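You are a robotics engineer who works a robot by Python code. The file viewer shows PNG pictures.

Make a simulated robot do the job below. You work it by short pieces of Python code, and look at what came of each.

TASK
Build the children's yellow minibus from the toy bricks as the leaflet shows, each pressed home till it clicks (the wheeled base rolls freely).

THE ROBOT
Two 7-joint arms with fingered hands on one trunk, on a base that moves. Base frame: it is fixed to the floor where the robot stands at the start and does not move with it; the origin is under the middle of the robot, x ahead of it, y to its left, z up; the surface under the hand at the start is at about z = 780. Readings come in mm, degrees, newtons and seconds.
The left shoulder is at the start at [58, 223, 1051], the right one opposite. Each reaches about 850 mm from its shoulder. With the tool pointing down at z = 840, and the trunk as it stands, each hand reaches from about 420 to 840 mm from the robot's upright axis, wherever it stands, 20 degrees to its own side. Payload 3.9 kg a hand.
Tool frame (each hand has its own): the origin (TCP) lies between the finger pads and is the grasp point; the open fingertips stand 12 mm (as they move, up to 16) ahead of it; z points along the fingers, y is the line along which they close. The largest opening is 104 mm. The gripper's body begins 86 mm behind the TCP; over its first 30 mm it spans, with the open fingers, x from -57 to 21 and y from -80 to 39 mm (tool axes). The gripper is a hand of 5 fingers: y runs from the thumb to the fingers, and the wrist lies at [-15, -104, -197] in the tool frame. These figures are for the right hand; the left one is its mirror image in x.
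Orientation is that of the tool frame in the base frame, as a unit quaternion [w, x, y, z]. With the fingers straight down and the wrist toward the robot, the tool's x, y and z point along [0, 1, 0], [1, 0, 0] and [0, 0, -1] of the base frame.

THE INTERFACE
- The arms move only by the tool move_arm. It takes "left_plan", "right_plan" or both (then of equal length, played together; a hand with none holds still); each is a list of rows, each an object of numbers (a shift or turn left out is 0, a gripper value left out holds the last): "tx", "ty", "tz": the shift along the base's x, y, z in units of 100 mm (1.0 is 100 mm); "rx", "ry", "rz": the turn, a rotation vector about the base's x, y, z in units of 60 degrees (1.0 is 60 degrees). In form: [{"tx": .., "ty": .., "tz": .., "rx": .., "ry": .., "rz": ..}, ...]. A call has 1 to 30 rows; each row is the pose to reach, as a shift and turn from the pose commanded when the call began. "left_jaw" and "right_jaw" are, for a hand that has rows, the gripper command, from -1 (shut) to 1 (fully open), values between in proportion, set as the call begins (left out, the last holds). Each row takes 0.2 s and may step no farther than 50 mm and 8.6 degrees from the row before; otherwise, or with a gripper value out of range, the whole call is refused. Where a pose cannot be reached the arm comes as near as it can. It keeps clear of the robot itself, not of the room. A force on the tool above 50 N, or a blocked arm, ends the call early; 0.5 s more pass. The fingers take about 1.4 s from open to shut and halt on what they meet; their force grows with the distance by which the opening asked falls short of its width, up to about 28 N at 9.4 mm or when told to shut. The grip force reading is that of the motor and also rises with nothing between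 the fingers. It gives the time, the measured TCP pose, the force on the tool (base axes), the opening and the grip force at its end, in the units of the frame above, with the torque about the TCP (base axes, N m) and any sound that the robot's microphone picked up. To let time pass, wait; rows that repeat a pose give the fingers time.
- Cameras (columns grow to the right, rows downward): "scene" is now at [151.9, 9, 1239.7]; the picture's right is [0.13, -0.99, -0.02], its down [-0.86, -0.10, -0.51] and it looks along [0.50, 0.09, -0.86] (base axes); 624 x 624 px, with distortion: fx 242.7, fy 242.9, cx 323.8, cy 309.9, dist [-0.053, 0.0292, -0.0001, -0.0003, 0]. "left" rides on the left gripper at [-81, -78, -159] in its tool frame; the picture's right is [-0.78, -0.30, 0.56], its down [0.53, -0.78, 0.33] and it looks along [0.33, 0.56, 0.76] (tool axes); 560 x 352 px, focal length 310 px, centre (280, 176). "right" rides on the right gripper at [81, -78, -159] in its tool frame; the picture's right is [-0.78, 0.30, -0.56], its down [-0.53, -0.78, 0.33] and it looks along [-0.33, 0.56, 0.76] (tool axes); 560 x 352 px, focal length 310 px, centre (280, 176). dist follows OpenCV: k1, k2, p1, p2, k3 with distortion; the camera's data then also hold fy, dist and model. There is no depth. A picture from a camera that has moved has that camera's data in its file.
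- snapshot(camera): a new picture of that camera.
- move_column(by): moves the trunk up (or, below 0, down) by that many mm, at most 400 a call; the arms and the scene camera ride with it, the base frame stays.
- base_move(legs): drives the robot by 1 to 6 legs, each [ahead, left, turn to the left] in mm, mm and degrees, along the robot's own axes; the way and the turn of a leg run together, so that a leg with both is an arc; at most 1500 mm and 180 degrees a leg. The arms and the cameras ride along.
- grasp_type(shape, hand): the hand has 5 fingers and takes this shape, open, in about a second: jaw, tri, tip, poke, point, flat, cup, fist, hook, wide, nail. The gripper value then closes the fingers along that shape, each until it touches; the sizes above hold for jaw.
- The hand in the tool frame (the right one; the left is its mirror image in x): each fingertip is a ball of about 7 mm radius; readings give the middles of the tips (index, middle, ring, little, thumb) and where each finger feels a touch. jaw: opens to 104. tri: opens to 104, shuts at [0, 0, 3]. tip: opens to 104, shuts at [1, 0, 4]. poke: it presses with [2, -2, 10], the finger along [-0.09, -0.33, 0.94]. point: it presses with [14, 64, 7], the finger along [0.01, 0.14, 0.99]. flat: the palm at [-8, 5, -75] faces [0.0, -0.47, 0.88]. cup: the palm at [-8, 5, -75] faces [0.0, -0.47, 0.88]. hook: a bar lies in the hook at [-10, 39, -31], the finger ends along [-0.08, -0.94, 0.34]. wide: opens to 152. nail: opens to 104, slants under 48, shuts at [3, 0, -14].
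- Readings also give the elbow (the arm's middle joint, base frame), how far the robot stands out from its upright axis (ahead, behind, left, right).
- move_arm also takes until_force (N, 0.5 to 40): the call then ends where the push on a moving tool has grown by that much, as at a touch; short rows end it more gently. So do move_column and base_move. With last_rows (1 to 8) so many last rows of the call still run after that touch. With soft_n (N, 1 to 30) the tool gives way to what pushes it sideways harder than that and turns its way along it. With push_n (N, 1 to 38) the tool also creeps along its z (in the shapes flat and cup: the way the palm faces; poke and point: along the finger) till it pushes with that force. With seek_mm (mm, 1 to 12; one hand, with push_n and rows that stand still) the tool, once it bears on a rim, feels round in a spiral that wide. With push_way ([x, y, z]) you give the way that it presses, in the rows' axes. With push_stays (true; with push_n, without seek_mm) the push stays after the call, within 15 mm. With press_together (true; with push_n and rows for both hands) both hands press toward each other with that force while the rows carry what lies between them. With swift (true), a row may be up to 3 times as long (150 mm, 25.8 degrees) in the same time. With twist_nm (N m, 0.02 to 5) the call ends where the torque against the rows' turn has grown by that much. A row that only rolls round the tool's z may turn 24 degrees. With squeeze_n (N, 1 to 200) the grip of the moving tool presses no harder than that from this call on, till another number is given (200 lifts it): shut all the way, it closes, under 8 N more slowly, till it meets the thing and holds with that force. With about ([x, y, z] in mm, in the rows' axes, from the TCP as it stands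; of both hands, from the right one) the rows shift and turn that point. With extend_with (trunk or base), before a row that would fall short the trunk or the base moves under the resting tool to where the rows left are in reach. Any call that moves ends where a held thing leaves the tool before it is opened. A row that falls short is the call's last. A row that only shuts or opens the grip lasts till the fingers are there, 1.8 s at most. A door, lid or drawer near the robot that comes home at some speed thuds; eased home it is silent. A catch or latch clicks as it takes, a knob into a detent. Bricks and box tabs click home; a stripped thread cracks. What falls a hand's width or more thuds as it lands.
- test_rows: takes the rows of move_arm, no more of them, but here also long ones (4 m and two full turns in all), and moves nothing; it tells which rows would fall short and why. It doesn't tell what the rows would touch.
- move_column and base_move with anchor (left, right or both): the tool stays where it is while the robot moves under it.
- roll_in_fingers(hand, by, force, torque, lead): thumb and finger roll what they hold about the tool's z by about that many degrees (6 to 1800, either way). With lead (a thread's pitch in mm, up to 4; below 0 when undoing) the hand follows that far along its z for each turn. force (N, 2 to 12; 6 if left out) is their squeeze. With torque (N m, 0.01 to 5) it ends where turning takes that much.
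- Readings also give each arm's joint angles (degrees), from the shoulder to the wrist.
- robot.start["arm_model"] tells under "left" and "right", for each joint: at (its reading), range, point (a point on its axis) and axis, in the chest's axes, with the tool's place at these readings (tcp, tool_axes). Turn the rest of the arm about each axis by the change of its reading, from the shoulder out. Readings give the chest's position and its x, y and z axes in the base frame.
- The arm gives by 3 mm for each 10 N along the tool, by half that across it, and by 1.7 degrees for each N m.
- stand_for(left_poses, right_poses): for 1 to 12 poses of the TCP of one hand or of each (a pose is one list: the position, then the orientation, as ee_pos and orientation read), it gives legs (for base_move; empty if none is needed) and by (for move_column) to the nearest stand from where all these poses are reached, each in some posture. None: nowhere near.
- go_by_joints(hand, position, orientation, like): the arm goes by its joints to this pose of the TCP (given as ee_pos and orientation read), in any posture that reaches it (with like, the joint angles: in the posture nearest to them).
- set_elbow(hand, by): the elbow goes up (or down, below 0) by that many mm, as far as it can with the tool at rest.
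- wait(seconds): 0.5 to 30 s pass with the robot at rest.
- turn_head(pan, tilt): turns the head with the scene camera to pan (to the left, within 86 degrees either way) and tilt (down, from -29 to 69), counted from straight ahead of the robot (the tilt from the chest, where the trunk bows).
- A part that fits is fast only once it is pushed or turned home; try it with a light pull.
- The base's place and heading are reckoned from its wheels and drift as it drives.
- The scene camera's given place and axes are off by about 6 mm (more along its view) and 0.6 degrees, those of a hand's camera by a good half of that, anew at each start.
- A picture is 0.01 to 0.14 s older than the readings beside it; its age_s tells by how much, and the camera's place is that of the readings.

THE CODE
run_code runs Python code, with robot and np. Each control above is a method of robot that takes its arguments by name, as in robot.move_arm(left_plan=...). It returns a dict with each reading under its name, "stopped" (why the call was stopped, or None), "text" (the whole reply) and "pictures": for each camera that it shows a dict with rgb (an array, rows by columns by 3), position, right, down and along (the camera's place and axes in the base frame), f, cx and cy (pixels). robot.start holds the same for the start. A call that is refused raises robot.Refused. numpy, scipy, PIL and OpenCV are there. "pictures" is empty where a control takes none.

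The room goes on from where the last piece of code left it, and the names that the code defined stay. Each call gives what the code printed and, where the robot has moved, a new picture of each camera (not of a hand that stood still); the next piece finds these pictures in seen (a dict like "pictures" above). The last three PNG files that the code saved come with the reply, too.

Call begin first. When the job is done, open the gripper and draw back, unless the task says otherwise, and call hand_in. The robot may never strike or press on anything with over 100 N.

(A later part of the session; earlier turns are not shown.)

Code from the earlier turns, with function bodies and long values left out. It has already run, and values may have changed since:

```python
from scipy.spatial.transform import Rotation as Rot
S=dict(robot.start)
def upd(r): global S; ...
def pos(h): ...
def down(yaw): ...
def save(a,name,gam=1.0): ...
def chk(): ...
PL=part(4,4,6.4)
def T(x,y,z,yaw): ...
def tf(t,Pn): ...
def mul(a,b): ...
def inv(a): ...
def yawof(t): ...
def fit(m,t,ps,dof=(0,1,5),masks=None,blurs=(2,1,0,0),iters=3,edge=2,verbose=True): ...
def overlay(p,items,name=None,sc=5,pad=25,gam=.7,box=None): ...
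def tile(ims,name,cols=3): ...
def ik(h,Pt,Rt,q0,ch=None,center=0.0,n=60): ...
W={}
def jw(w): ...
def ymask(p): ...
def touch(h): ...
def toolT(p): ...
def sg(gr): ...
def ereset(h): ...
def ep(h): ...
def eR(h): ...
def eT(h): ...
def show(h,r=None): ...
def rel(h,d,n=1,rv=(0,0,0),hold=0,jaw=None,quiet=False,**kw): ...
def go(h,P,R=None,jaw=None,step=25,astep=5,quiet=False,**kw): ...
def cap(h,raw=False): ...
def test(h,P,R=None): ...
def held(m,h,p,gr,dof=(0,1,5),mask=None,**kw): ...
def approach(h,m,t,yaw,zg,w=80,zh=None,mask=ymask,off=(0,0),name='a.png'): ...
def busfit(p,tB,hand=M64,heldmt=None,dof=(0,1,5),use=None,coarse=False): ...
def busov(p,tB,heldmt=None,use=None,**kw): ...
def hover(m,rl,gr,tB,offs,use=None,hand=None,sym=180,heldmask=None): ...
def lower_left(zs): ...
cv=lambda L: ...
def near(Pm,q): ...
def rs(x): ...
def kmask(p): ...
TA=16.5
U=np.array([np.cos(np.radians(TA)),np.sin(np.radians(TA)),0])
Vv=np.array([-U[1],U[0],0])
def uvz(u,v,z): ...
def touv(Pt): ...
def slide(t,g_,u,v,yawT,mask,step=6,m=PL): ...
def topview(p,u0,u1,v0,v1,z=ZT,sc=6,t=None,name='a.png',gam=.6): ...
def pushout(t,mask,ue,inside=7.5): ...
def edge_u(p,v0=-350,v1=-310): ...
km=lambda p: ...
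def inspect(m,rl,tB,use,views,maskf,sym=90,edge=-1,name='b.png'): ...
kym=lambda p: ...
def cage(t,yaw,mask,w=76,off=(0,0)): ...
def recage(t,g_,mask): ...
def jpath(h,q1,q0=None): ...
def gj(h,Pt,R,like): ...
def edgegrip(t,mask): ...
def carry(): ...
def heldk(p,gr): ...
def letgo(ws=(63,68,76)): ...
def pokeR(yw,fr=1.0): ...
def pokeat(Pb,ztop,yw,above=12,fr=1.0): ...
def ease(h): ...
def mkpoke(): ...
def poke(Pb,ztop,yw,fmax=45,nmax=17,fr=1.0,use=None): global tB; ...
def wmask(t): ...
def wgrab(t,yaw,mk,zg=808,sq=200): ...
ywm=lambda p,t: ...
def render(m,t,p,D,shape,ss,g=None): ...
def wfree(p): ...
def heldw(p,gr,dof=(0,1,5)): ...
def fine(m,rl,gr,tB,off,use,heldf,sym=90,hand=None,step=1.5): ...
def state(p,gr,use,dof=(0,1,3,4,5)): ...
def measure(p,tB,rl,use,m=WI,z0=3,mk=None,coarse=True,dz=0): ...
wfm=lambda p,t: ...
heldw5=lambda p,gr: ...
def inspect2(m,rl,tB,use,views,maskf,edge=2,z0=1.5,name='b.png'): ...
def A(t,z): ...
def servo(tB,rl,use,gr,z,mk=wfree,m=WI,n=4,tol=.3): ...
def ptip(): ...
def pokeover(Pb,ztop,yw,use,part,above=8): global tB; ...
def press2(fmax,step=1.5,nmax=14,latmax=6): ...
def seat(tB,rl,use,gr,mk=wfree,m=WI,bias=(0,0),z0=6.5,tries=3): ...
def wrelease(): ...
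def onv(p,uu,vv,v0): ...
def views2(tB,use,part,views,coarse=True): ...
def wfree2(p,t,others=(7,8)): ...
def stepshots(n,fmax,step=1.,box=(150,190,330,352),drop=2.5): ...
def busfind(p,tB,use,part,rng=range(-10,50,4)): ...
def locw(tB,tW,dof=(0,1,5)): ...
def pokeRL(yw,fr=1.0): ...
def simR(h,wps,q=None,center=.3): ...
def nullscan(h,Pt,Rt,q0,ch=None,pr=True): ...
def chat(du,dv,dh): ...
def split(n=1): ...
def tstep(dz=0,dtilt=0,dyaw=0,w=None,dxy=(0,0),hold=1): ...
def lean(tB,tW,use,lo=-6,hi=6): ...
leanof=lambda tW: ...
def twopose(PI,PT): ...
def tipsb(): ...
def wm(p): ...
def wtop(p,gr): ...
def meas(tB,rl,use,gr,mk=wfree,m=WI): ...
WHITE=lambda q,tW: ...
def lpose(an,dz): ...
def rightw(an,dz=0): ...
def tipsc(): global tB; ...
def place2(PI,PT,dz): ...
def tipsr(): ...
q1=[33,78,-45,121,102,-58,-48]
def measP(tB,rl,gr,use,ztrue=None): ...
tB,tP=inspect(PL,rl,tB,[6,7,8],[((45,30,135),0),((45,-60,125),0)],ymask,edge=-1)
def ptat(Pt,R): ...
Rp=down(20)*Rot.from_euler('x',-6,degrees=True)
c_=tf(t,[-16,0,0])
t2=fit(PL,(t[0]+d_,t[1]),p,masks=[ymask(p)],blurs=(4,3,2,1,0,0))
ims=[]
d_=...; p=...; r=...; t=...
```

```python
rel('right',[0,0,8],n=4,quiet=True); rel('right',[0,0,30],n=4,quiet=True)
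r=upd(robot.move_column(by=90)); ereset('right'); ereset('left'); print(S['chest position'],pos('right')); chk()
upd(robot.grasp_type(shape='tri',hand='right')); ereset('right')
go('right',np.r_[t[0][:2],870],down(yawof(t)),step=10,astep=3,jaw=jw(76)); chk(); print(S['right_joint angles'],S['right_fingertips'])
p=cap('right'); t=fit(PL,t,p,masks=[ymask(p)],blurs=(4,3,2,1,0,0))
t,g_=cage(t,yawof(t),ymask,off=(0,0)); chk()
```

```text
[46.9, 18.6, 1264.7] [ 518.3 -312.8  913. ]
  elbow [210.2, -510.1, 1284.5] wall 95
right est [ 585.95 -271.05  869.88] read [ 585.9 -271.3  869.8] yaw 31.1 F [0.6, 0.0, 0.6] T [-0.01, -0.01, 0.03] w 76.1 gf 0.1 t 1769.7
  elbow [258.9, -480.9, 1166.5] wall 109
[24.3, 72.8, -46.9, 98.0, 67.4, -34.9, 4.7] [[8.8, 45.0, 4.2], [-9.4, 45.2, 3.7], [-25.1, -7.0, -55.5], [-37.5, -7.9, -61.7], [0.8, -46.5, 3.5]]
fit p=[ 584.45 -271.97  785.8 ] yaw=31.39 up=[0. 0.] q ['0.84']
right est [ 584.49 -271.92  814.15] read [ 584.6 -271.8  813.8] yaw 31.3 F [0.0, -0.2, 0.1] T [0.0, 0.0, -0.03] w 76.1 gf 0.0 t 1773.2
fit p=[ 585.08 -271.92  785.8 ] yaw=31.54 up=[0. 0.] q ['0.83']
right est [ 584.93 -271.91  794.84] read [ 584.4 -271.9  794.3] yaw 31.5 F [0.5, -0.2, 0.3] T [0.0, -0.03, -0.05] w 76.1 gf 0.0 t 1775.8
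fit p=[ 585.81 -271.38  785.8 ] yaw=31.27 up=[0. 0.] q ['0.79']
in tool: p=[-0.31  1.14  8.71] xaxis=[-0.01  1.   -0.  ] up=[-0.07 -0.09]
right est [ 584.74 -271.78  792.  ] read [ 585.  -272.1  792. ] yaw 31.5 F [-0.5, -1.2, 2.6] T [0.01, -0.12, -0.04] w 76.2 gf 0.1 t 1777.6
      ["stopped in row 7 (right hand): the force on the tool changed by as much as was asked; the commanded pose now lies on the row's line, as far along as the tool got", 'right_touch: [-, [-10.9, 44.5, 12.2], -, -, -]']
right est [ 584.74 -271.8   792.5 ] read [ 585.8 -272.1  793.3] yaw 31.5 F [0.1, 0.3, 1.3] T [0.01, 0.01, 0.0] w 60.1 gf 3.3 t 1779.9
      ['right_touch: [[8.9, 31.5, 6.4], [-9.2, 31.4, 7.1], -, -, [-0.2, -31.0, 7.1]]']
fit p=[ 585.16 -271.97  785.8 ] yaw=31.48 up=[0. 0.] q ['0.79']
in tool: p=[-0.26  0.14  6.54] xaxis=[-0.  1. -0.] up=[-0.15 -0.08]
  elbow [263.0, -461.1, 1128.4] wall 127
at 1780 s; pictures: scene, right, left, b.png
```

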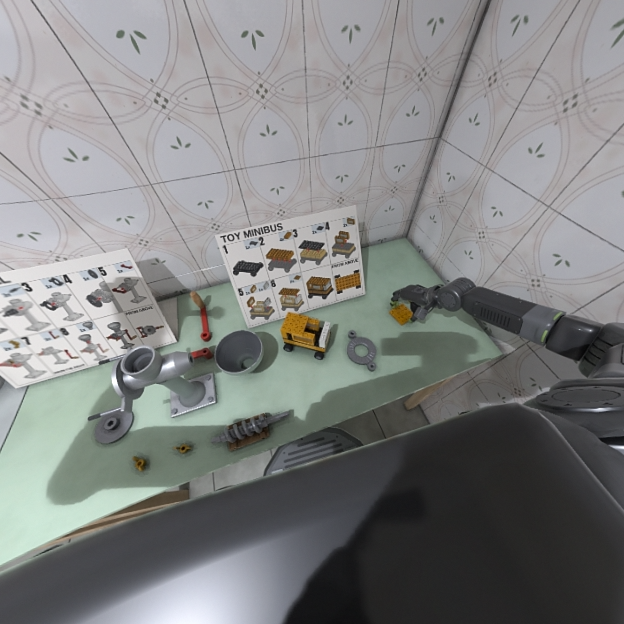

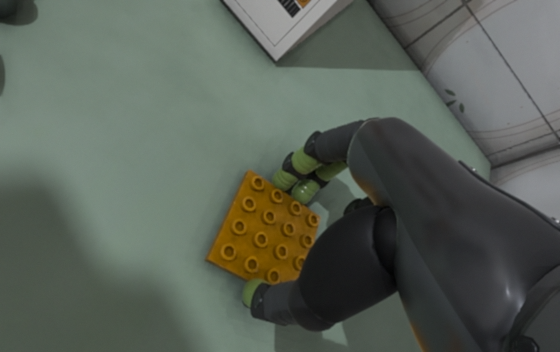

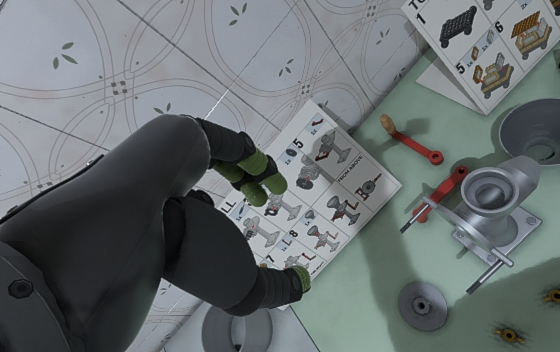

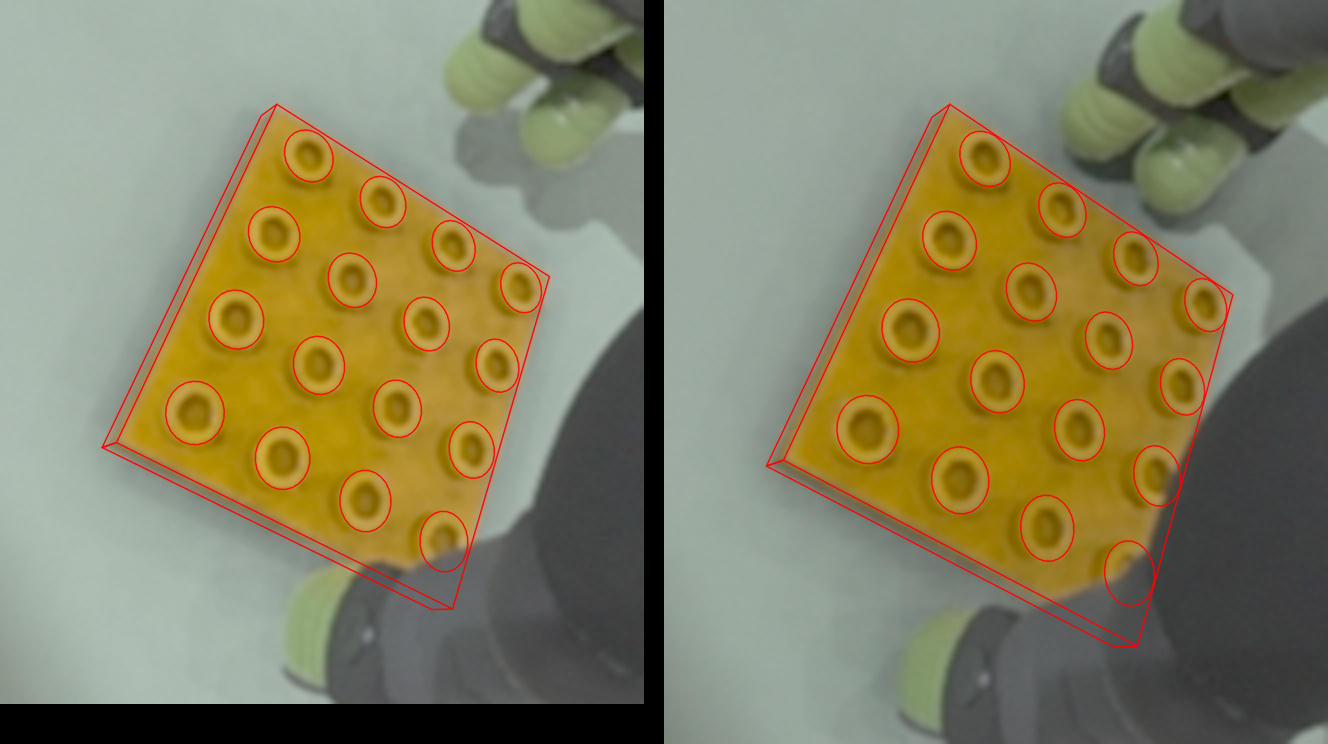

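```python
ims=[]
t,g_,im=slide(t,g_,430,-410,8,ymask); ims.append(im); chk()
t,g_,im=slide(t,g_,380,-399,1,ymask); ims.append(im); chk()
t,g_,im=slide(t,g_,288,-399,1,ymask); ims.append(im); chk(); print(S['right_joint angles'])
p=cap('right'); print(edge_u(p))
tile(ims,'a.png')
```

```text
right est [ 528.88 -270.97  792.49] read [ 529.3 -270.9  792.8] yaw 24.4 F [0.7, 0.0, 2.2] T [0.03, -0.01, 0.0] w 59.6 gf 3.4 t 1782.6
      ['right_touch: [[9.8, 33.1, 8.3], [-8.8, 33.4, 7.1], -, -, [-0.2, -30.9, 6.8]]']
fit p=[ 528.9  -271.22  785.8 ] yaw=24.88 up=[0. 0.] q ['0.75']
    in tool: p=[-0.37  0.25  6.94] xaxis=[0.01 1.   0.  ] up=[-0.08  0.03] uv [ 430.09 -410.27  785.8 ] 8.4
  elbow [225.5, -480.7, 1142.2] wall 119
right est [ 477.76 -274.33  792.82] read [ 478.  -273.5  793. ] yaw 17.6 F [1.6, 0.0, 3.9] T [0.01, -0.02, 0.04] w 59.3 gf 2.8 t 1785.1
      ['right_touch: [[9.0, 33.0, 8.9], [-8.5, 32.9, 8.2], -, -, [-0.2, -31.3, 7.5]]']
fit p=[ 478.63 -274.52  785.8 ] yaw=17.58 up=[0. 0.] q ['0.72']
    in tool: p=[-0.44  0.65  7.24] xaxis=[-0.  1.  0.] up=[0.01 0.03] uv [ 380.95 -399.15  785.8 ] 1.1
  elbow [191.5, -492.5, 1151.8] wall 117
right est [ 389.   -300.61  793.3 ] read [ 388.1 -300.3  793.8] yaw 17.5 F [0.4, 0.2, 3.7] T [0.0, -0.03, 0.01] w 59.3 gf 2.6 t 1789.2
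      ['right_touch: [[9.2, 33.1, 7.9], [-8.9, 33.2, 7.0], -, -, [-0.5, -29.2, 7.2]]']
fit p=[ 390.14 -300.79  785.8 ] yaw=17.59 up=[0. 0.] q ['0.74']
    in tool: p=[-0.45  1.18  7.53] xaxis=[0. 1. 0.] up=[-0.04  0.15] uv [ 288.64 -399.21  785.8 ] 1.1
  elbow [147.7, -509.8, 1197.0] wall 113
[-53.3, 74.6, -2.6, 119.1, -5.4, -26.1, 75.3]
[(np.float64(242.3), np.float64(1.47)), (np.float64(238.2), np.float64(4.38))]
at 1789 s; pictures: scene, right, a.png
```

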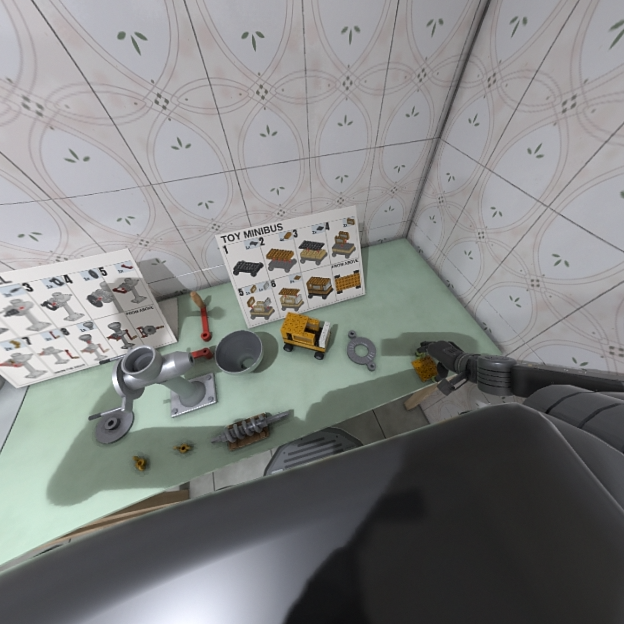

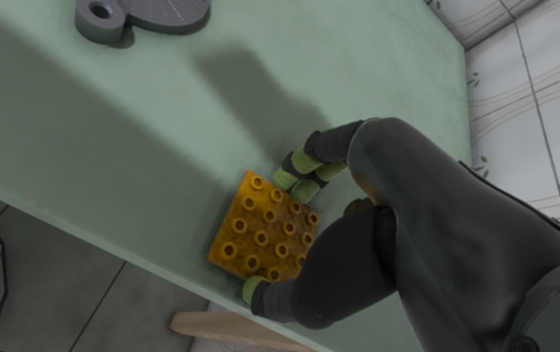

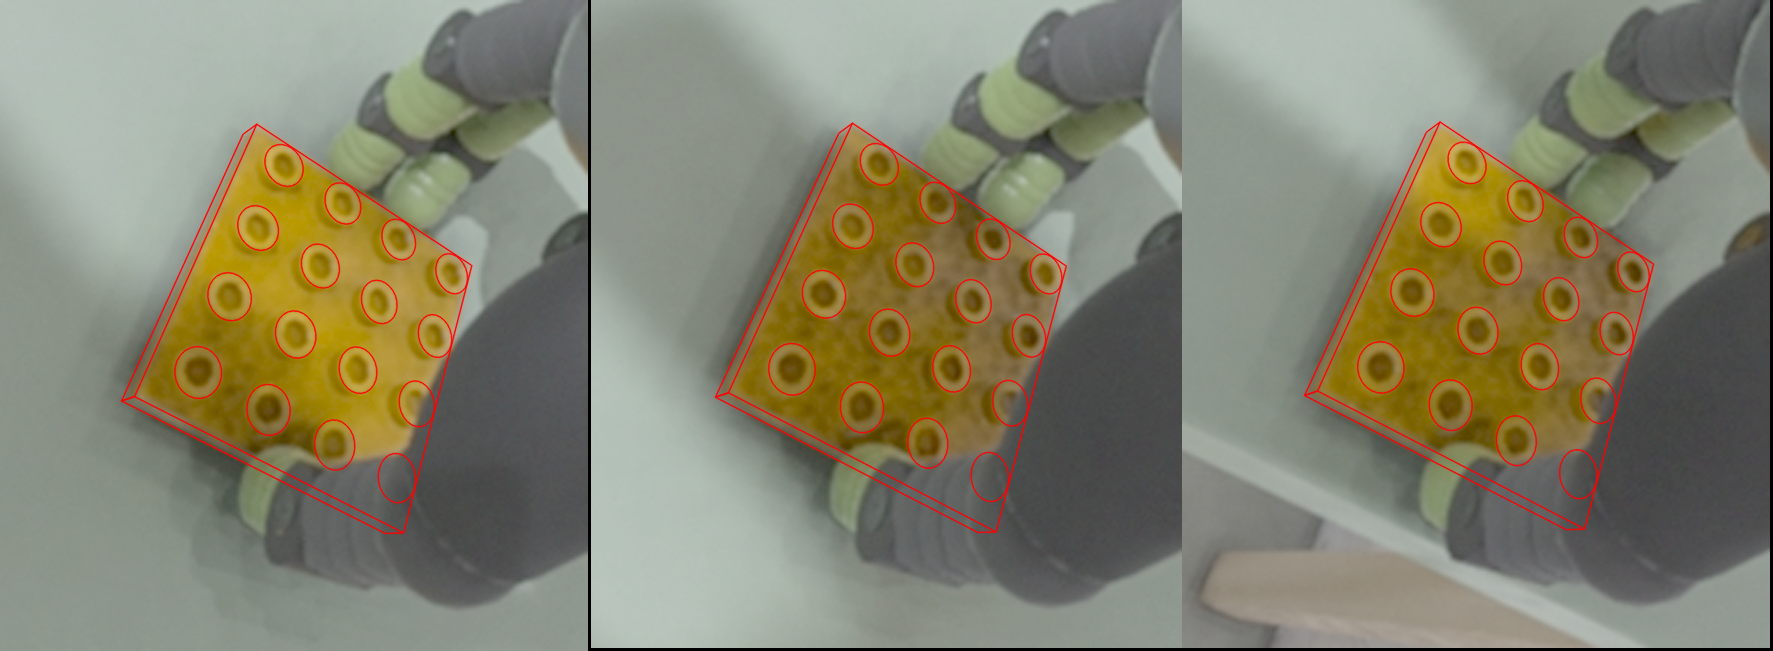

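```python
rel('right',[0,0,0],hold=3,jaw=jw(72))
Pn=ep('right')-U*45
o=ik('right',Pn,eR('right'),S['right_joint angles']); print(np.round(o[0]),o[1:]); print(test('right',Pn))
o=ik('right',ep('right'),eR('right'),S['right_joint angles'],center=.6); print(np.round(o[0]),o[1:])
```

```text
right est [ 388.86 -300.72  793.33] read [ 388.2 -302.2  792.8] yaw 17.5 F [0.3, -0.4, 0.1] T [-0.01, 0.02, 0.01] w 74.6 gf 0.0 t 1791.0
[-66.  65.  10. 121.  -5. -23.  66.] (np.float64(12.59781349669673), np.float64(0.0), array([  84.62, -506.24, 1193.44]))
every row is in reach
[ -7.  87. -58. 119. -24. -30. 105.] (np.float64(2.4227321570331107e-13), np.float64(25.12810647469614), array([ 208.57, -507.07, 1232.95]))
at 1791 s; pictures: scene, right
```

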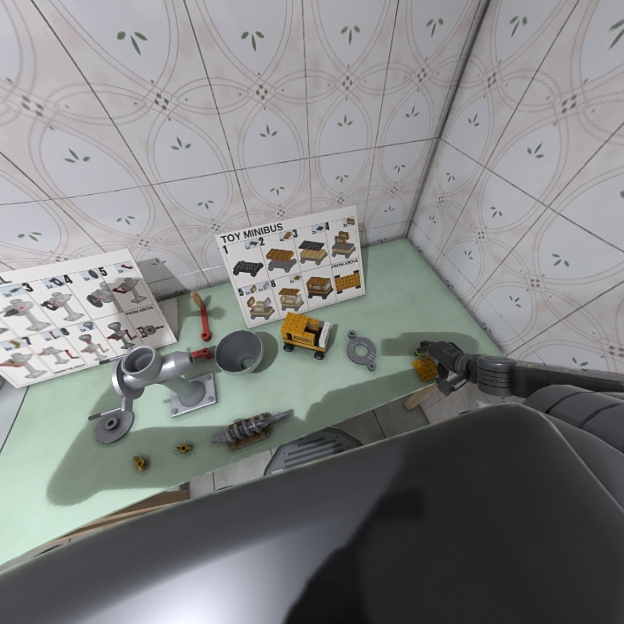

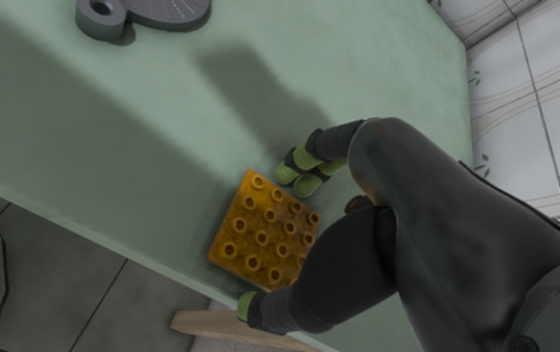

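```python
rel('right',[0,0,22],n=6,quiet=True)
r=upd(robot.set_elbow(hand='right',by=36)); ereset('right'); show('right'); print(S['right_joint angles']); chk()
p=cap('right'); t=fit(PL,t,p,masks=[ymask(p)]); print(edge_u(p))
go('right',np.r_[t[0][:2],ep('right')[2]],step=2,quiet=True)
r=go('right',np.r_[t[0][:2],792.6],step=2.5,until_force=2.5)
p=cap('right'); t=fit(PL,t,p,masks=[ymask(p)]); print(edge_u(p),touv(t[0]),sg(mul(inv(toolT(p)),t)))
```

```text
right est [ 389.  -300.6  814.8] read [ 389.  -300.6  814.8] yaw 17.2 F [-0.1, -0.2, 0.3] T [0.02, -0.03, 0.01] w 74.6 gf 0.1 t 1793.1
[-66.1, 76.9, 10.4, 123.0, -3.9, -27.1, 76.6]
  elbow [146.6, -516.4, 1219.0] wall 107
fit p=[ 389.87 -301.03  785.8 ] yaw=17.26 up=[0. 0.] q ['0.77']
[(np.float64(243.6), np.float64(1.54)), (np.float64(239.7), np.float64(4.55))]
right est [ 389.79 -301.57  792.48] read [ 389.6 -302.8  792.2] yaw 17.4 F [-0.6, 0.7, -1.0] T [0.0, -0.01, 0.02] w 74.6 gf 0.0 t 1796.0
fit p=[ 389.21 -300.98  785.8 ] yaw=17.35 up=[0. 0.] q ['0.74']
[(np.float64(242.9), np.float64(1.47)), (np.float64(238.8), np.float64(4.49))] [ 287.7  -399.13  785.8 ] in tool: p=[ 1.03 -0.32  6.66] xaxis=[-0.  1.  0.] up=[-0.01  0.24]
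at 1796 s; pictures: scene
```

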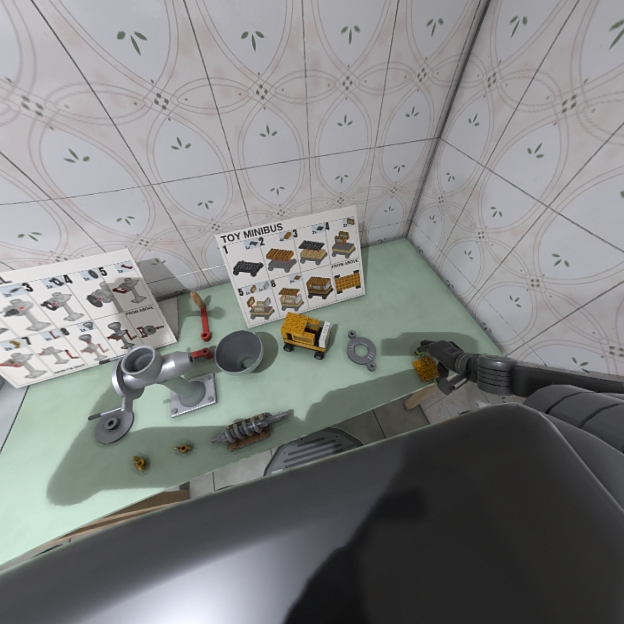

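```python
rel('right',[0,0,20],n=6,quiet=True); rel('right',[0,0,60],n=6); print(S['right_joint angles'])
Pn=uvz(300,-399,875); o=ik('right',Pn,down(17.4),[0,87,-65,119,-24,-30,105]); print(np.round(o[0]),o[1:]); q2=o[0]
jpath('right',q2)
```

```text
right est [ 389.74 -302.1   873.11] read [ 389.9 -302.3  875.1] yaw 17.4 F [-0.1, -0.1, 0.2] T [-0.03, -0.01, 0.01] w 74.6 gf 0.0 t 1799.2
[-67.6, 59.9, 30.4, 131.7, 33.5, -36.0, 31.8]
[  4. 101. -62. 131. -11. -29. 101.] (np.float64(7.811931466818507e-07), np.float64(13.099216156946113), array([ 207.32, -506.37, 1307.74]))
0.00 tcp [ 288. -400.  874.] cam [ 208. -320. 1033.] elbow-wall 146 wrist-wall 227
0.12 tcp [ 310. -362.  868.] cam [ 224. -295. 1029.] elbow-wall 133 wrist-wall 249
0.25 tcp [ 324. -333.  864.] cam [ 234. -275. 1026.] elbow-wall 121 wrist-wall 267
0.38 tcp [ 331. -315.  862.] cam [ 238. -262. 1025.] elbow-wall 111 wrist-wall 279
0.50 tcp [ 333. -310.  861.] cam [ 240. -259. 1024.] elbow-wall 104 wrist-wall 282
0.62 tcp [ 331. -318.  861.] cam [ 238. -264. 1023.] elbow-wall 99 wrist-wall 278
0.75 tcp [ 324. -337.  862.] cam [ 234. -276. 1024.] elbow-wall 96 wrist-wall 266
0.88 tcp [ 314. -365.  867.] cam [ 229. -296. 1028.] elbow-wall 96 wrist-wall 249
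1.00 tcp [ 300. -399.  875.] cam [ 221. -319. 1034.] elbow-wall 99 wrist-wall 228
at 1799 s; pictures: scene, right
```

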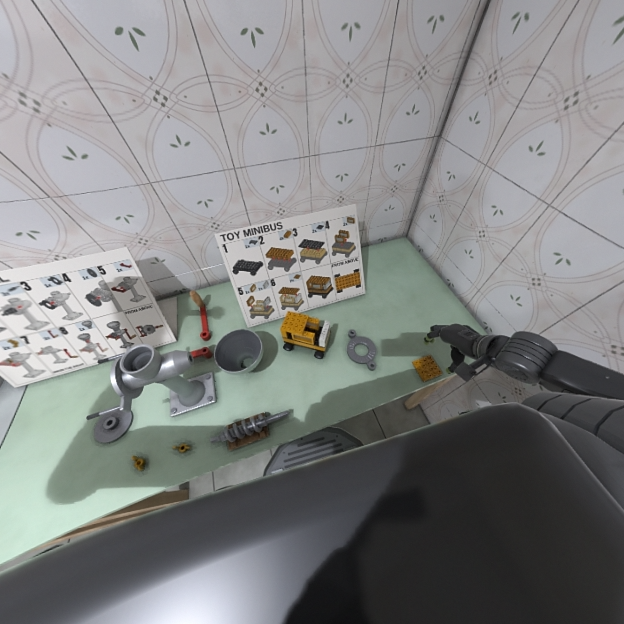

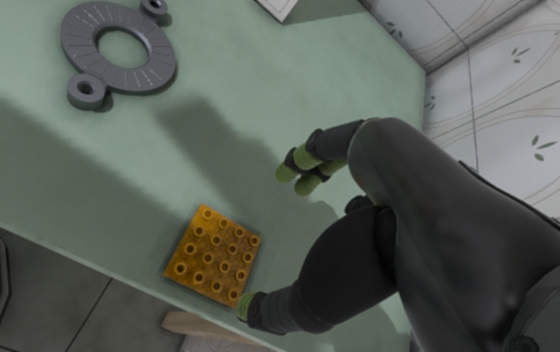

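```python
gj('right',Pn,down(17.4),q2); chk()
t,ok=approach('right',PL,t,yawof(t)+.7,795,w=75,mask=ymask,name='b.png'); print(ok,S['right_joint angles']); chk()
if ok:
    r=rel('right',[0,0,-6],n=8,until_force=2,quiet=True); rel('right',[0,0,.8],n=1)
    p=cap('right'); print(edge_u(p))
```

```text
right est [ 401.4 -298.5  874.6] read [ 401.4 -298.5  874.6] yaw 17.7 F [0.0, 0.2, 0.2] T [0.01, 0.04, 0.02] w 74.6 gf 0.0 t 1802.5
[4.6, 99.2, -63.3, 129.8, -12.5, -29.5, 100.5]
  elbow [213.0, -509.5, 1306.9] wall 95
right est [ 388.84 -300.87  814.1 ] read [ 388.3 -300.7  813.8] yaw 18.1 F [-0.5, -0.1, -0.1] T [0.02, -0.02, 0.04] w 74.6 gf 0.0 t 1806.4
fit p=[ 388.75 -301.54  785.8 ] yaw=17.26 up=[0. 0.] q ['0.76']
right est [ 388.93 -301.7   795.17] read [ 389.5 -302.2  795.7] yaw 18.0 F [-0.1, 0.0, 0.3] T [0.01, 0.01, 0.0] w 74.6 gf 0.1 t 1808.9
fit p=[ 389.62 -301.78  785.8 ] yaw=17.24 up=[0. 0.] q ['0.76']
in tool: p=[-0.39  0.75  9.5 ] xaxis=[-0.01  1.    0.  ] up=[-0.07  0.  ]
True [3.2, 87.2, -68.6, 118.4, -25.2, -29.8, 105.8]
  elbow [214.6, -507.5, 1238.5] wall 96
right est [ 389.01 -301.4   791.9 ] read [ 389.9 -300.5  791.9] yaw 18.1 F [-0.5, 0.2, 1.3] T [-0.02, -0.08, -0.02] w 73.8 gf 0.2 t 1811.2
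      ["stopped in row 8 (right hand): the force on the tool changed by as much as was asked; the commanded pose now lies on the row's line, as far along as the tool got", 'right_touch: [-, [-11.4, 43.2, 12.1], -, -, -]']
right est [ 388.91 -301.46  792.84] read [ 388.5 -301.7  793. ] yaw 18.1 F [-0.6, -0.5, 0.6] T [0.02, -0.04, 0.0] w 74.5 gf 0.1 t 1811.5
      ['right_touch: [-, [-12.1, 43.5, 13.6], -, -, -]']
[(np.float64(242.6), np.float64(1.27)), (np.float64(238.4), np.float64(4.35))]
at 1812 s; pictures: scene, right, b.png
```

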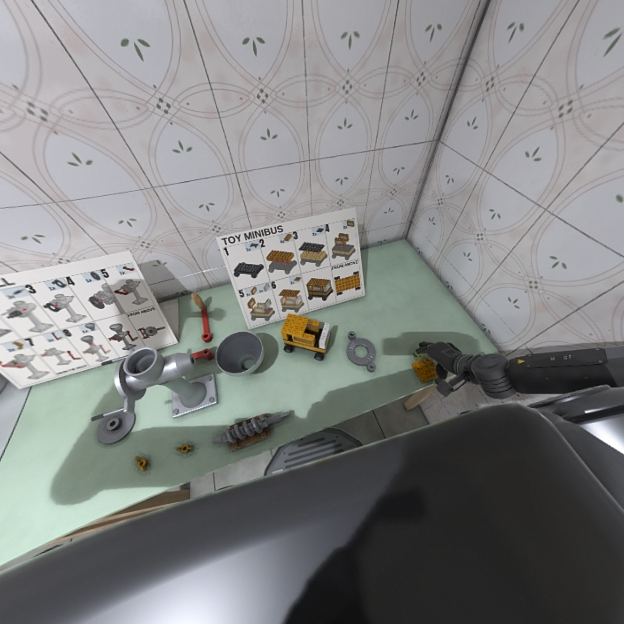

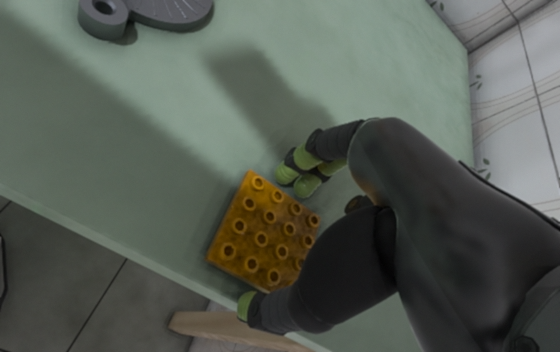

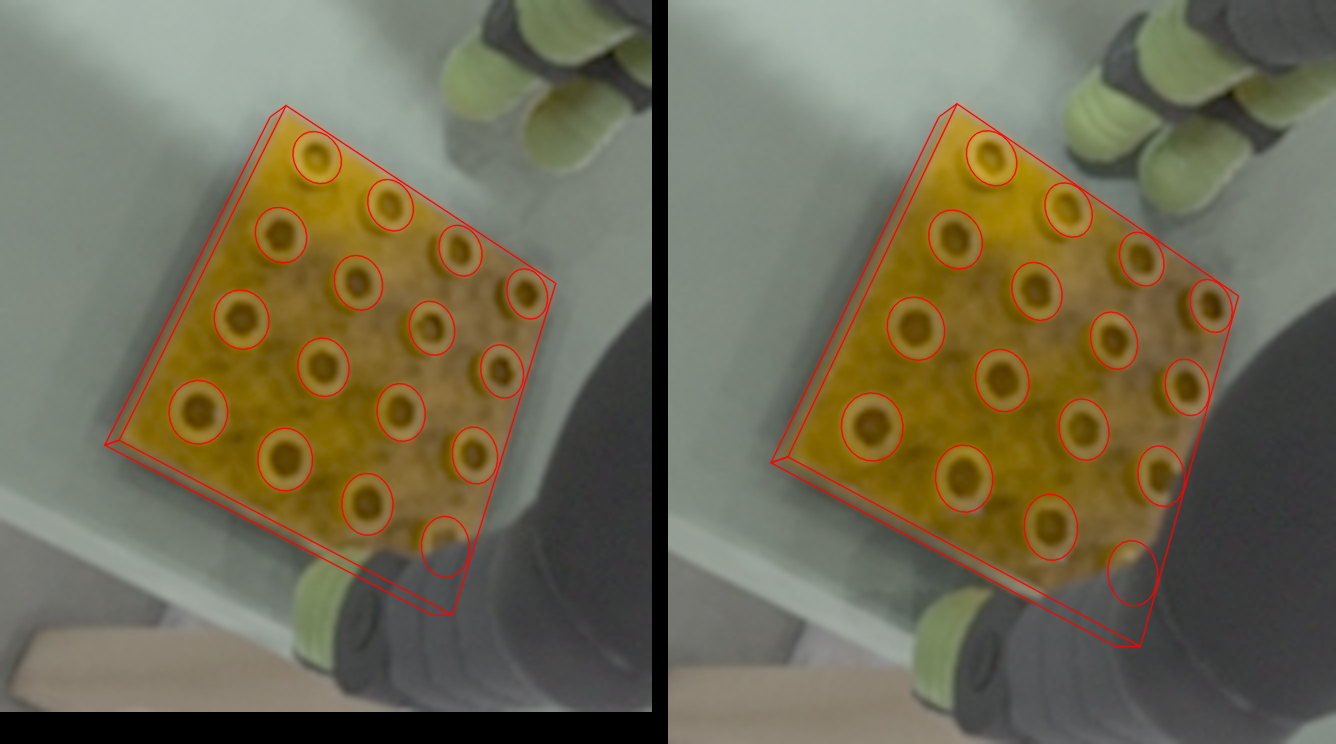

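```python
t,p=pushout(t,ymask,243.4,inside=7.0)
save(overlay(p,[(PL,t)],sc=4,gam=.6,pad=50),'a.png'); print(touv(t[0]),yawof(t)-TA,edge_u(p))
```

```text
fit p=[ 389.55 -301.64  785.8 ] yaw=17.31 up=[0. 0.] q ['0.75']
   to go 37.4
fit p=[ 367.06 -309.18  785.8 ] yaw=19.27 up=[0. 0.] q ['0.78']
   uv [ 264.13 -400.7   785.8 ] 2.8 ['right_touch: [-, [-11.8, 43.2, 12.7], -, -, -]']
   to go 13.7
fit p=[ 354.34 -313.81  785.8 ] yaw=20.32 up=[0. 0.] q ['0.78']
   uv [ 250.62 -401.53  785.8 ] 3.8 ['right_touch: [-, [-11.9, 44.0, 12.5], -, -, -]']
   to go 0.2
[ 250.62 -401.53  785.8 ] 3.8229754627343873 [(np.float64(234.1), np.float64(3.48))]
at 1817 s; pictures: scene, right, a.png
```

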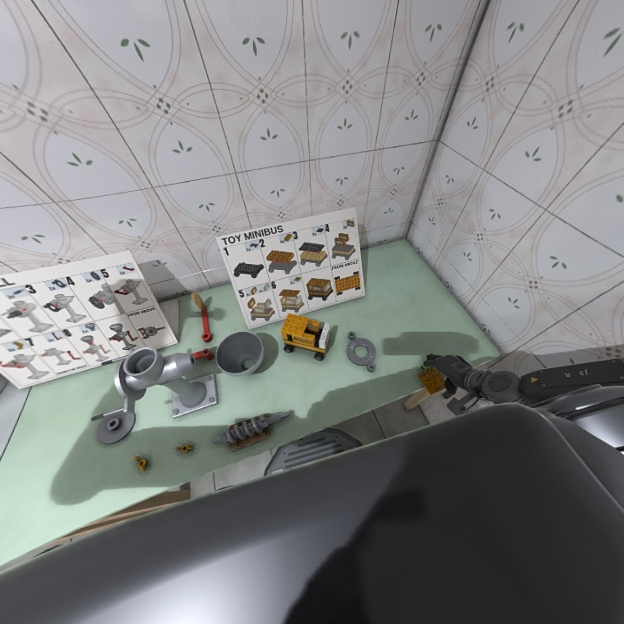

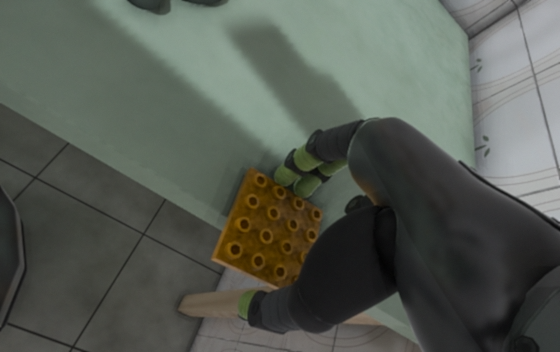

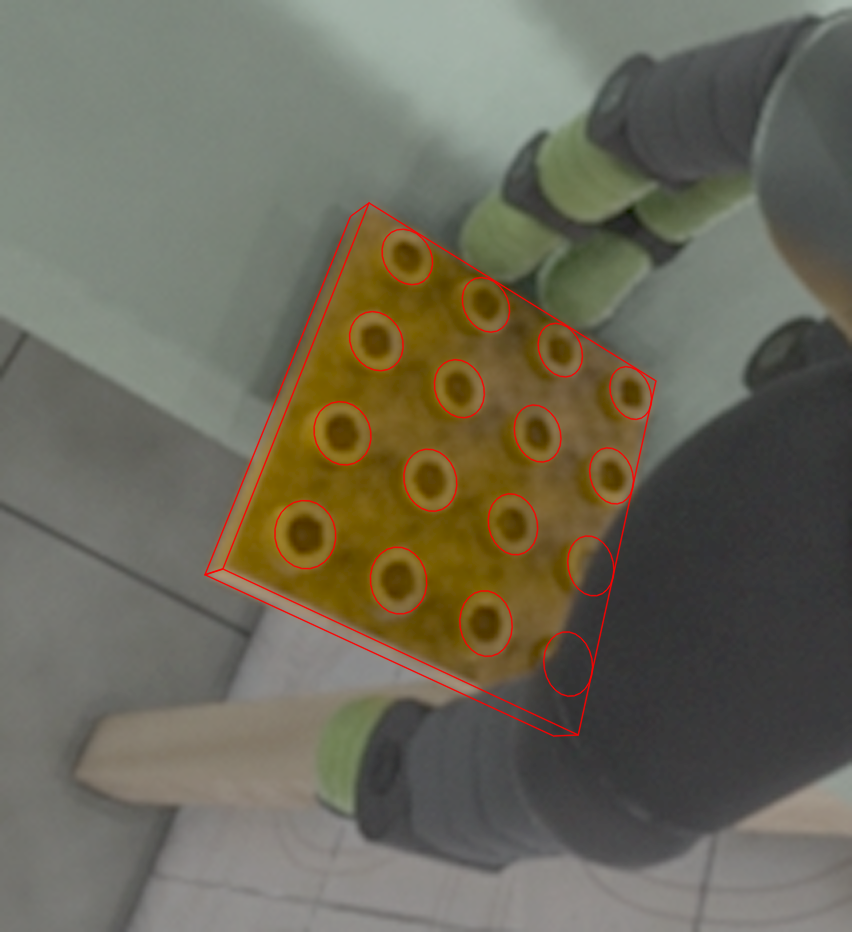

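```python
rel('right',U*4,n=2,quiet=True); rel('right',[0,0,15],n=5,quiet=True); rel('right',[0,0,50],n=5,quiet=True)
go('right',uvz(400,-290,970),down(20),step=15); chk(); print(S['right_joint angles'])
if np.abs(np.array(S['right_joint angles'])-[16.8,74.8,-35.9,138.7,37.3,-65.7,54.9]).max()<25:
    gj('right',uvz(380,-280,980),down(90),q1); chk()
    go('right',uvz(300,-370,900),down(100),step=15,jaw=jw(76)); chk(); print(S['right_joint angles'])
    t,ok=approach('right',PL,t,yawof(t)+90,796,w=76,mask=ymask,off=(-21.5,0)); print(ok,touv(t[0])); chk()
else: jpath('right',q1)
```

```text
right est [ 466.46 -163.92  969.75] read [ 466.8 -163.6  969.6] yaw 20.1 F [-0.1, -0.1, -0.3] T [-0.04, 0.0, -0.01] w 72.0 gf 0.0 t 1824.2
  elbow [241.1, -486.0, 1181.7] wall 109
[15.1, 74.7, -34.9, 138.5, 36.6, -64.7, 54.6]
right est [ 444.6 -161.2  979.4] read [ 444.6 -161.2  979.4] yaw 89.9 F [-0.6, -1.1, 0.4] T [-0.01, -0.04, -0.02] w 72.0 gf 0.1 t 1826.8
[31.4, 77.6, -44.0, 120.8, 101.2, -57.8, -47.2]
  elbow [259.3, -487.9, 1206.8] wall 102
right est [ 392.71 -270.88  899.87] read [ 392.7 -271.6  899.8] yaw 99.9 F [0.0, -0.5, -1.3] T [0.0, 0.0, 0.0] w 78.3 gf 0.0 t 1829.3
  elbow [218.6, -507.5, 1270.6] wall 95
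[15.6, 92.0, -52.1, 112.5, 123.3, -46.7, -92.6]
right est [ 333.54 -321.12  814.69] read [ 332.7 -320.9  815.2] yaw 110.4 F [0.0, 0.1, 0.9] T [0.0, 0.02, -0.02] w 78.3 gf 0.1 t 1837.5
fit p=[ 354.96 -313.11  785.8 ] yaw=19.83 up=[0. 0.] q ['0.82']
right est [ 334.68 -320.45  796.2 ] read [ 334.5 -320.6  796.8] yaw 109.9 F [0.1, -0.1, -1.0] T [0.0, -0.01, 0.04] w 78.3 gf 0.1 t 1840.0
fit p=[ 354.58 -312.97  785.8 ] yaw=19.93 up=[0. 0.] q ['0.76']
in tool: p=[-21.27   0.28  10.25] xaxis=[-1.  0. -0.] up=[ 0.01 -0.07]
True [ 251.09 -400.79  785.8 ]
  elbow [217.3, -504.0, 1230.8] wall 99
at 1840 s; pictures: scene, right, a.png
```

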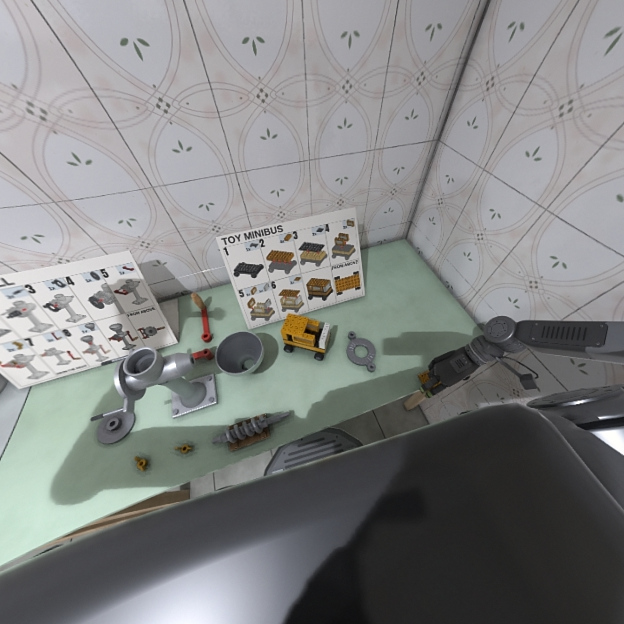

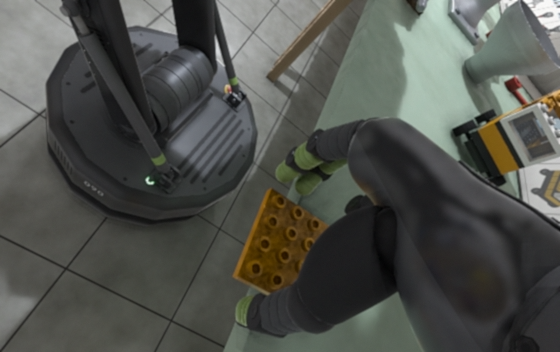

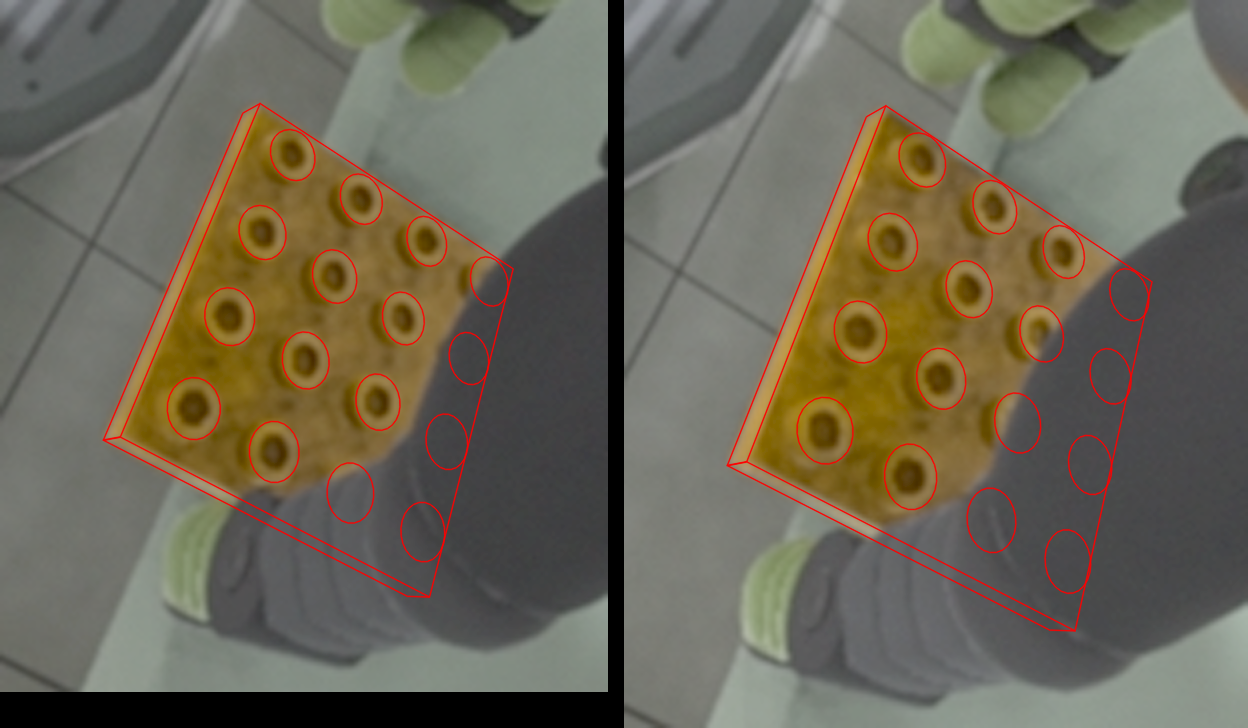

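```python
t,gr,p=edgegrip(t,ymask)
if gr is not None:
    print(touch('right'))
    save(overlay(p,[(PL,t)],sc=5,gam=.6,pad=30),'a.png')
```

```text
right est [ 331.58 -321.4   786.88] read [ 331.7 -321.7  787.2] yaw 110.0 F [-0.3, -0.3, -0.4] T [0.01, 0.0, -0.03] w 78.3 gf 0.0 t 1842.4
right est [ 334.48 -320.66  786.8 ] read [ 334.6 -321.1  786.5] yaw 110.0 F [0.2, -0.1, 0.0] T [0.0, -0.01, 0.0] w 78.3 gf 0.2 t 1843.8
right est [ 334.48 -320.66  786.8 ] read [ 335.4 -319.8  785.8] yaw 110.0 F [0.8, 0.1, -0.1] T [0.02, 0.01, 0.01] w 70.1 gf 0.1 t 1845.1
right est [ 334.48 -320.66  786.8 ] read [ 335.4 -319.8  785.8] yaw 110.0 F [0.8, -0.4, 0.7] T [0.0, 0.0, 0.01] w 60.4 gf 8.3 t 1846.7
      ['right_touch: [[9.4, 31.2, 3.8], [-9.3, 31.1, 3.5], -, -, [0.6, -33.1, 3.1]]']
[[8.5, 36.8, 4.3], [-9.7, 35.4, 4.4], [-25.2, -6.7, -58.9], [-36.6, -7.9, -65.0], [-0.1, -39.5, 2.9]]
in tool: p=[-21.95  -1.22   0.97] xaxis=[-1.   -0.01 -0.  ] up=[ 0.03 -0.15]
in tool: p=[-21.95  -1.22   0.97] xaxis=[-0.01  1.   -0.  ] up=[ 0.03 -0.15]
['right_touch: [[9.4, 31.2, 3.8], [-9.3, 31.1, 3.5], -, -, [0.6, -33.1, 3.1]]']
at 1847 s; pictures: scene, right, a.png
```

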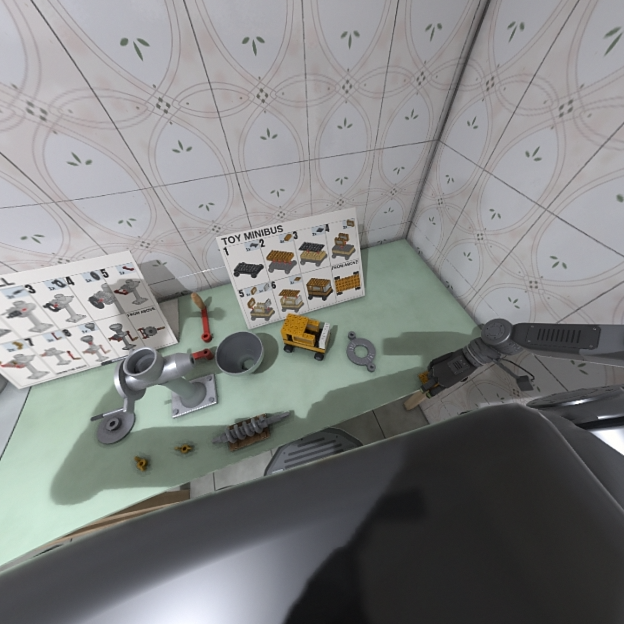

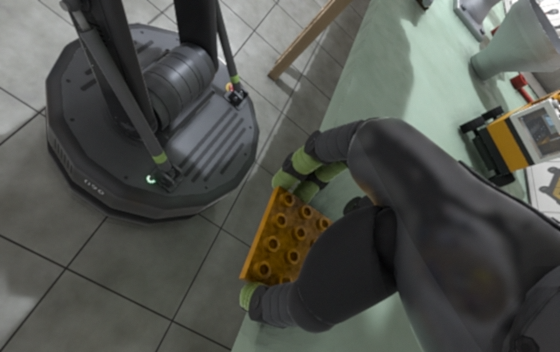

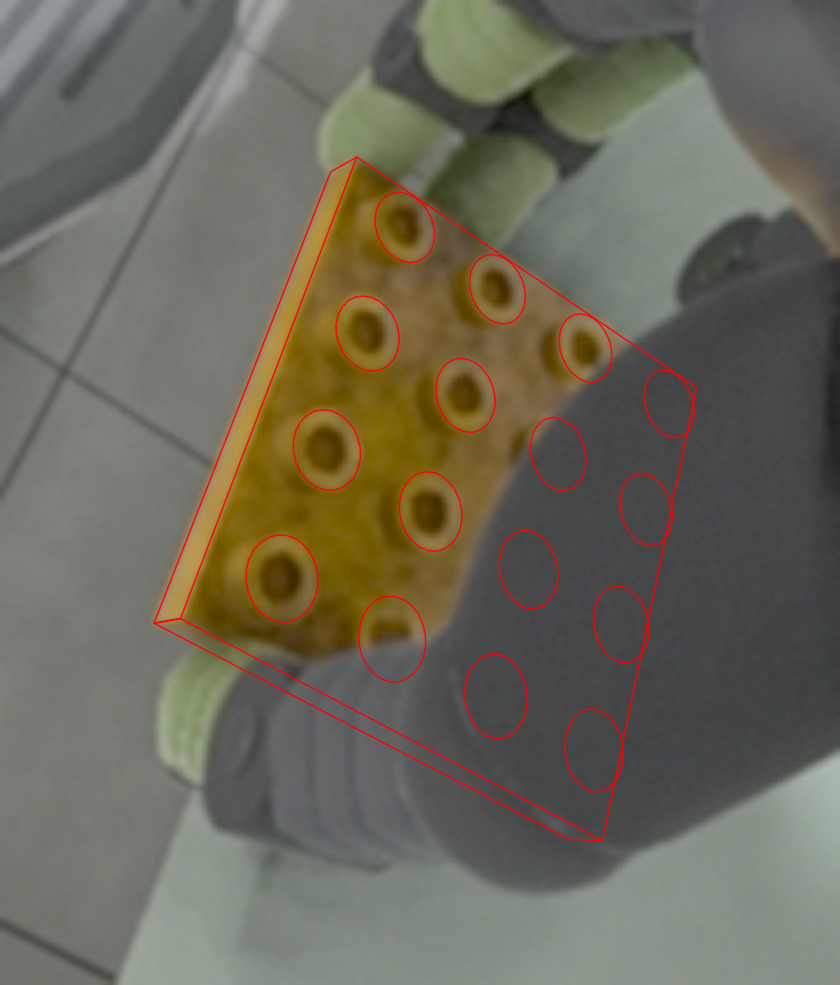

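```python
rel('right',[0,0,10],n=5,quiet=True); rel('right',[0,0,8],n=3,quiet=True)
rel('right',U*50,n=8)
p=cap('right'); th,g6=held(PL,'right',p,gr,dof=range(6),iters=5); th3,g3=held(PL,'right',p,gr,dof=(0,1,2,5),iters=5)
if abs(g3[0][2]-1.2)<2 and S['right_gripper_force']>5:
    gr=g3; dzc=55
    carry()
    r=upd(robot.set_elbow(hand='right',by=90)); ereset('right'); show('right'); print(S['right_joint angles'])
    rl=T(32,0,70.4,90); USE=[8,9,11]
    p=cap('right'); th,g3=held(PL,'right',p,gr,dof=(0,1,2,5))
    tB=busfit(p,tB,heldmt=(PL,th),use=USE,coarse=True); save(busov(p,tB,(PL,th),use=USE),'a.png')
```

```text
right est [ 382.25 -305.85  804.91] read [ 381.8 -306.3  805.5] yaw 110.0 F [-0.3, 0.0, -0.7] T [-0.03, 0.0, -0.03] w 58.0 gf 8.0 t 1851.1
      ['right_touch: [[8.2, 29.4, 3.9], [-7.8, 30.2, 3.4], -, -, [0.2, -33.7, 3.7]]']
held in tool: p=[-22.6   -1.43   2.53] xaxis=[ 0.01  1.   -0.03] up=[-2.15 -1.53]
held in tool: p=[-22.51  -1.93   1.47] xaxis=[ 0.  1. -0.] up=[ 0.04 -0.15]
[28.0, 79.3, -57.1, 116.5, 66.4, -32.3, 1.3]
right est [495.99  19.72 933.84] read [496.8  19.5 932.9] yaw -13.2 F [0.7, 0.5, -0.1] T [-0.02, 0.02, -0.02] w 58.3 gf 8.0 t 1865.1
      ['right_touch: [[8.3, 30.3, 3.3], [-9.3, 30.7, 3.8], -, -, [-0.4, -34.5, 3.6]]']
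[37.2, 22.3, -59.1, 116.8, 7.0, -112.1, 81.9]
right est [497.   19.  933.3] read [497.   19.  933.3] yaw -13.2 F [-0.2, -0.1, -0.3] T [-0.02, 0.01, -0.03] w 58.4 gf 7.7 t 1866.3
[59.6, 29.2, -84.3, 116.8, 26.8, -105.1, 105.2]
held in tool: p=[-21.77  -2.14   1.21] xaxis=[-0.  1. -0.] up=[ 0.03 -0.15]
asm p=[494.97  49.91 811.6 ] yaw=-108.02 up=[ 0. -0.] q ['0.77/2130', '0.65/310', '0.73/10484']
at 1866 s; pictures: scene, right, a.png
```

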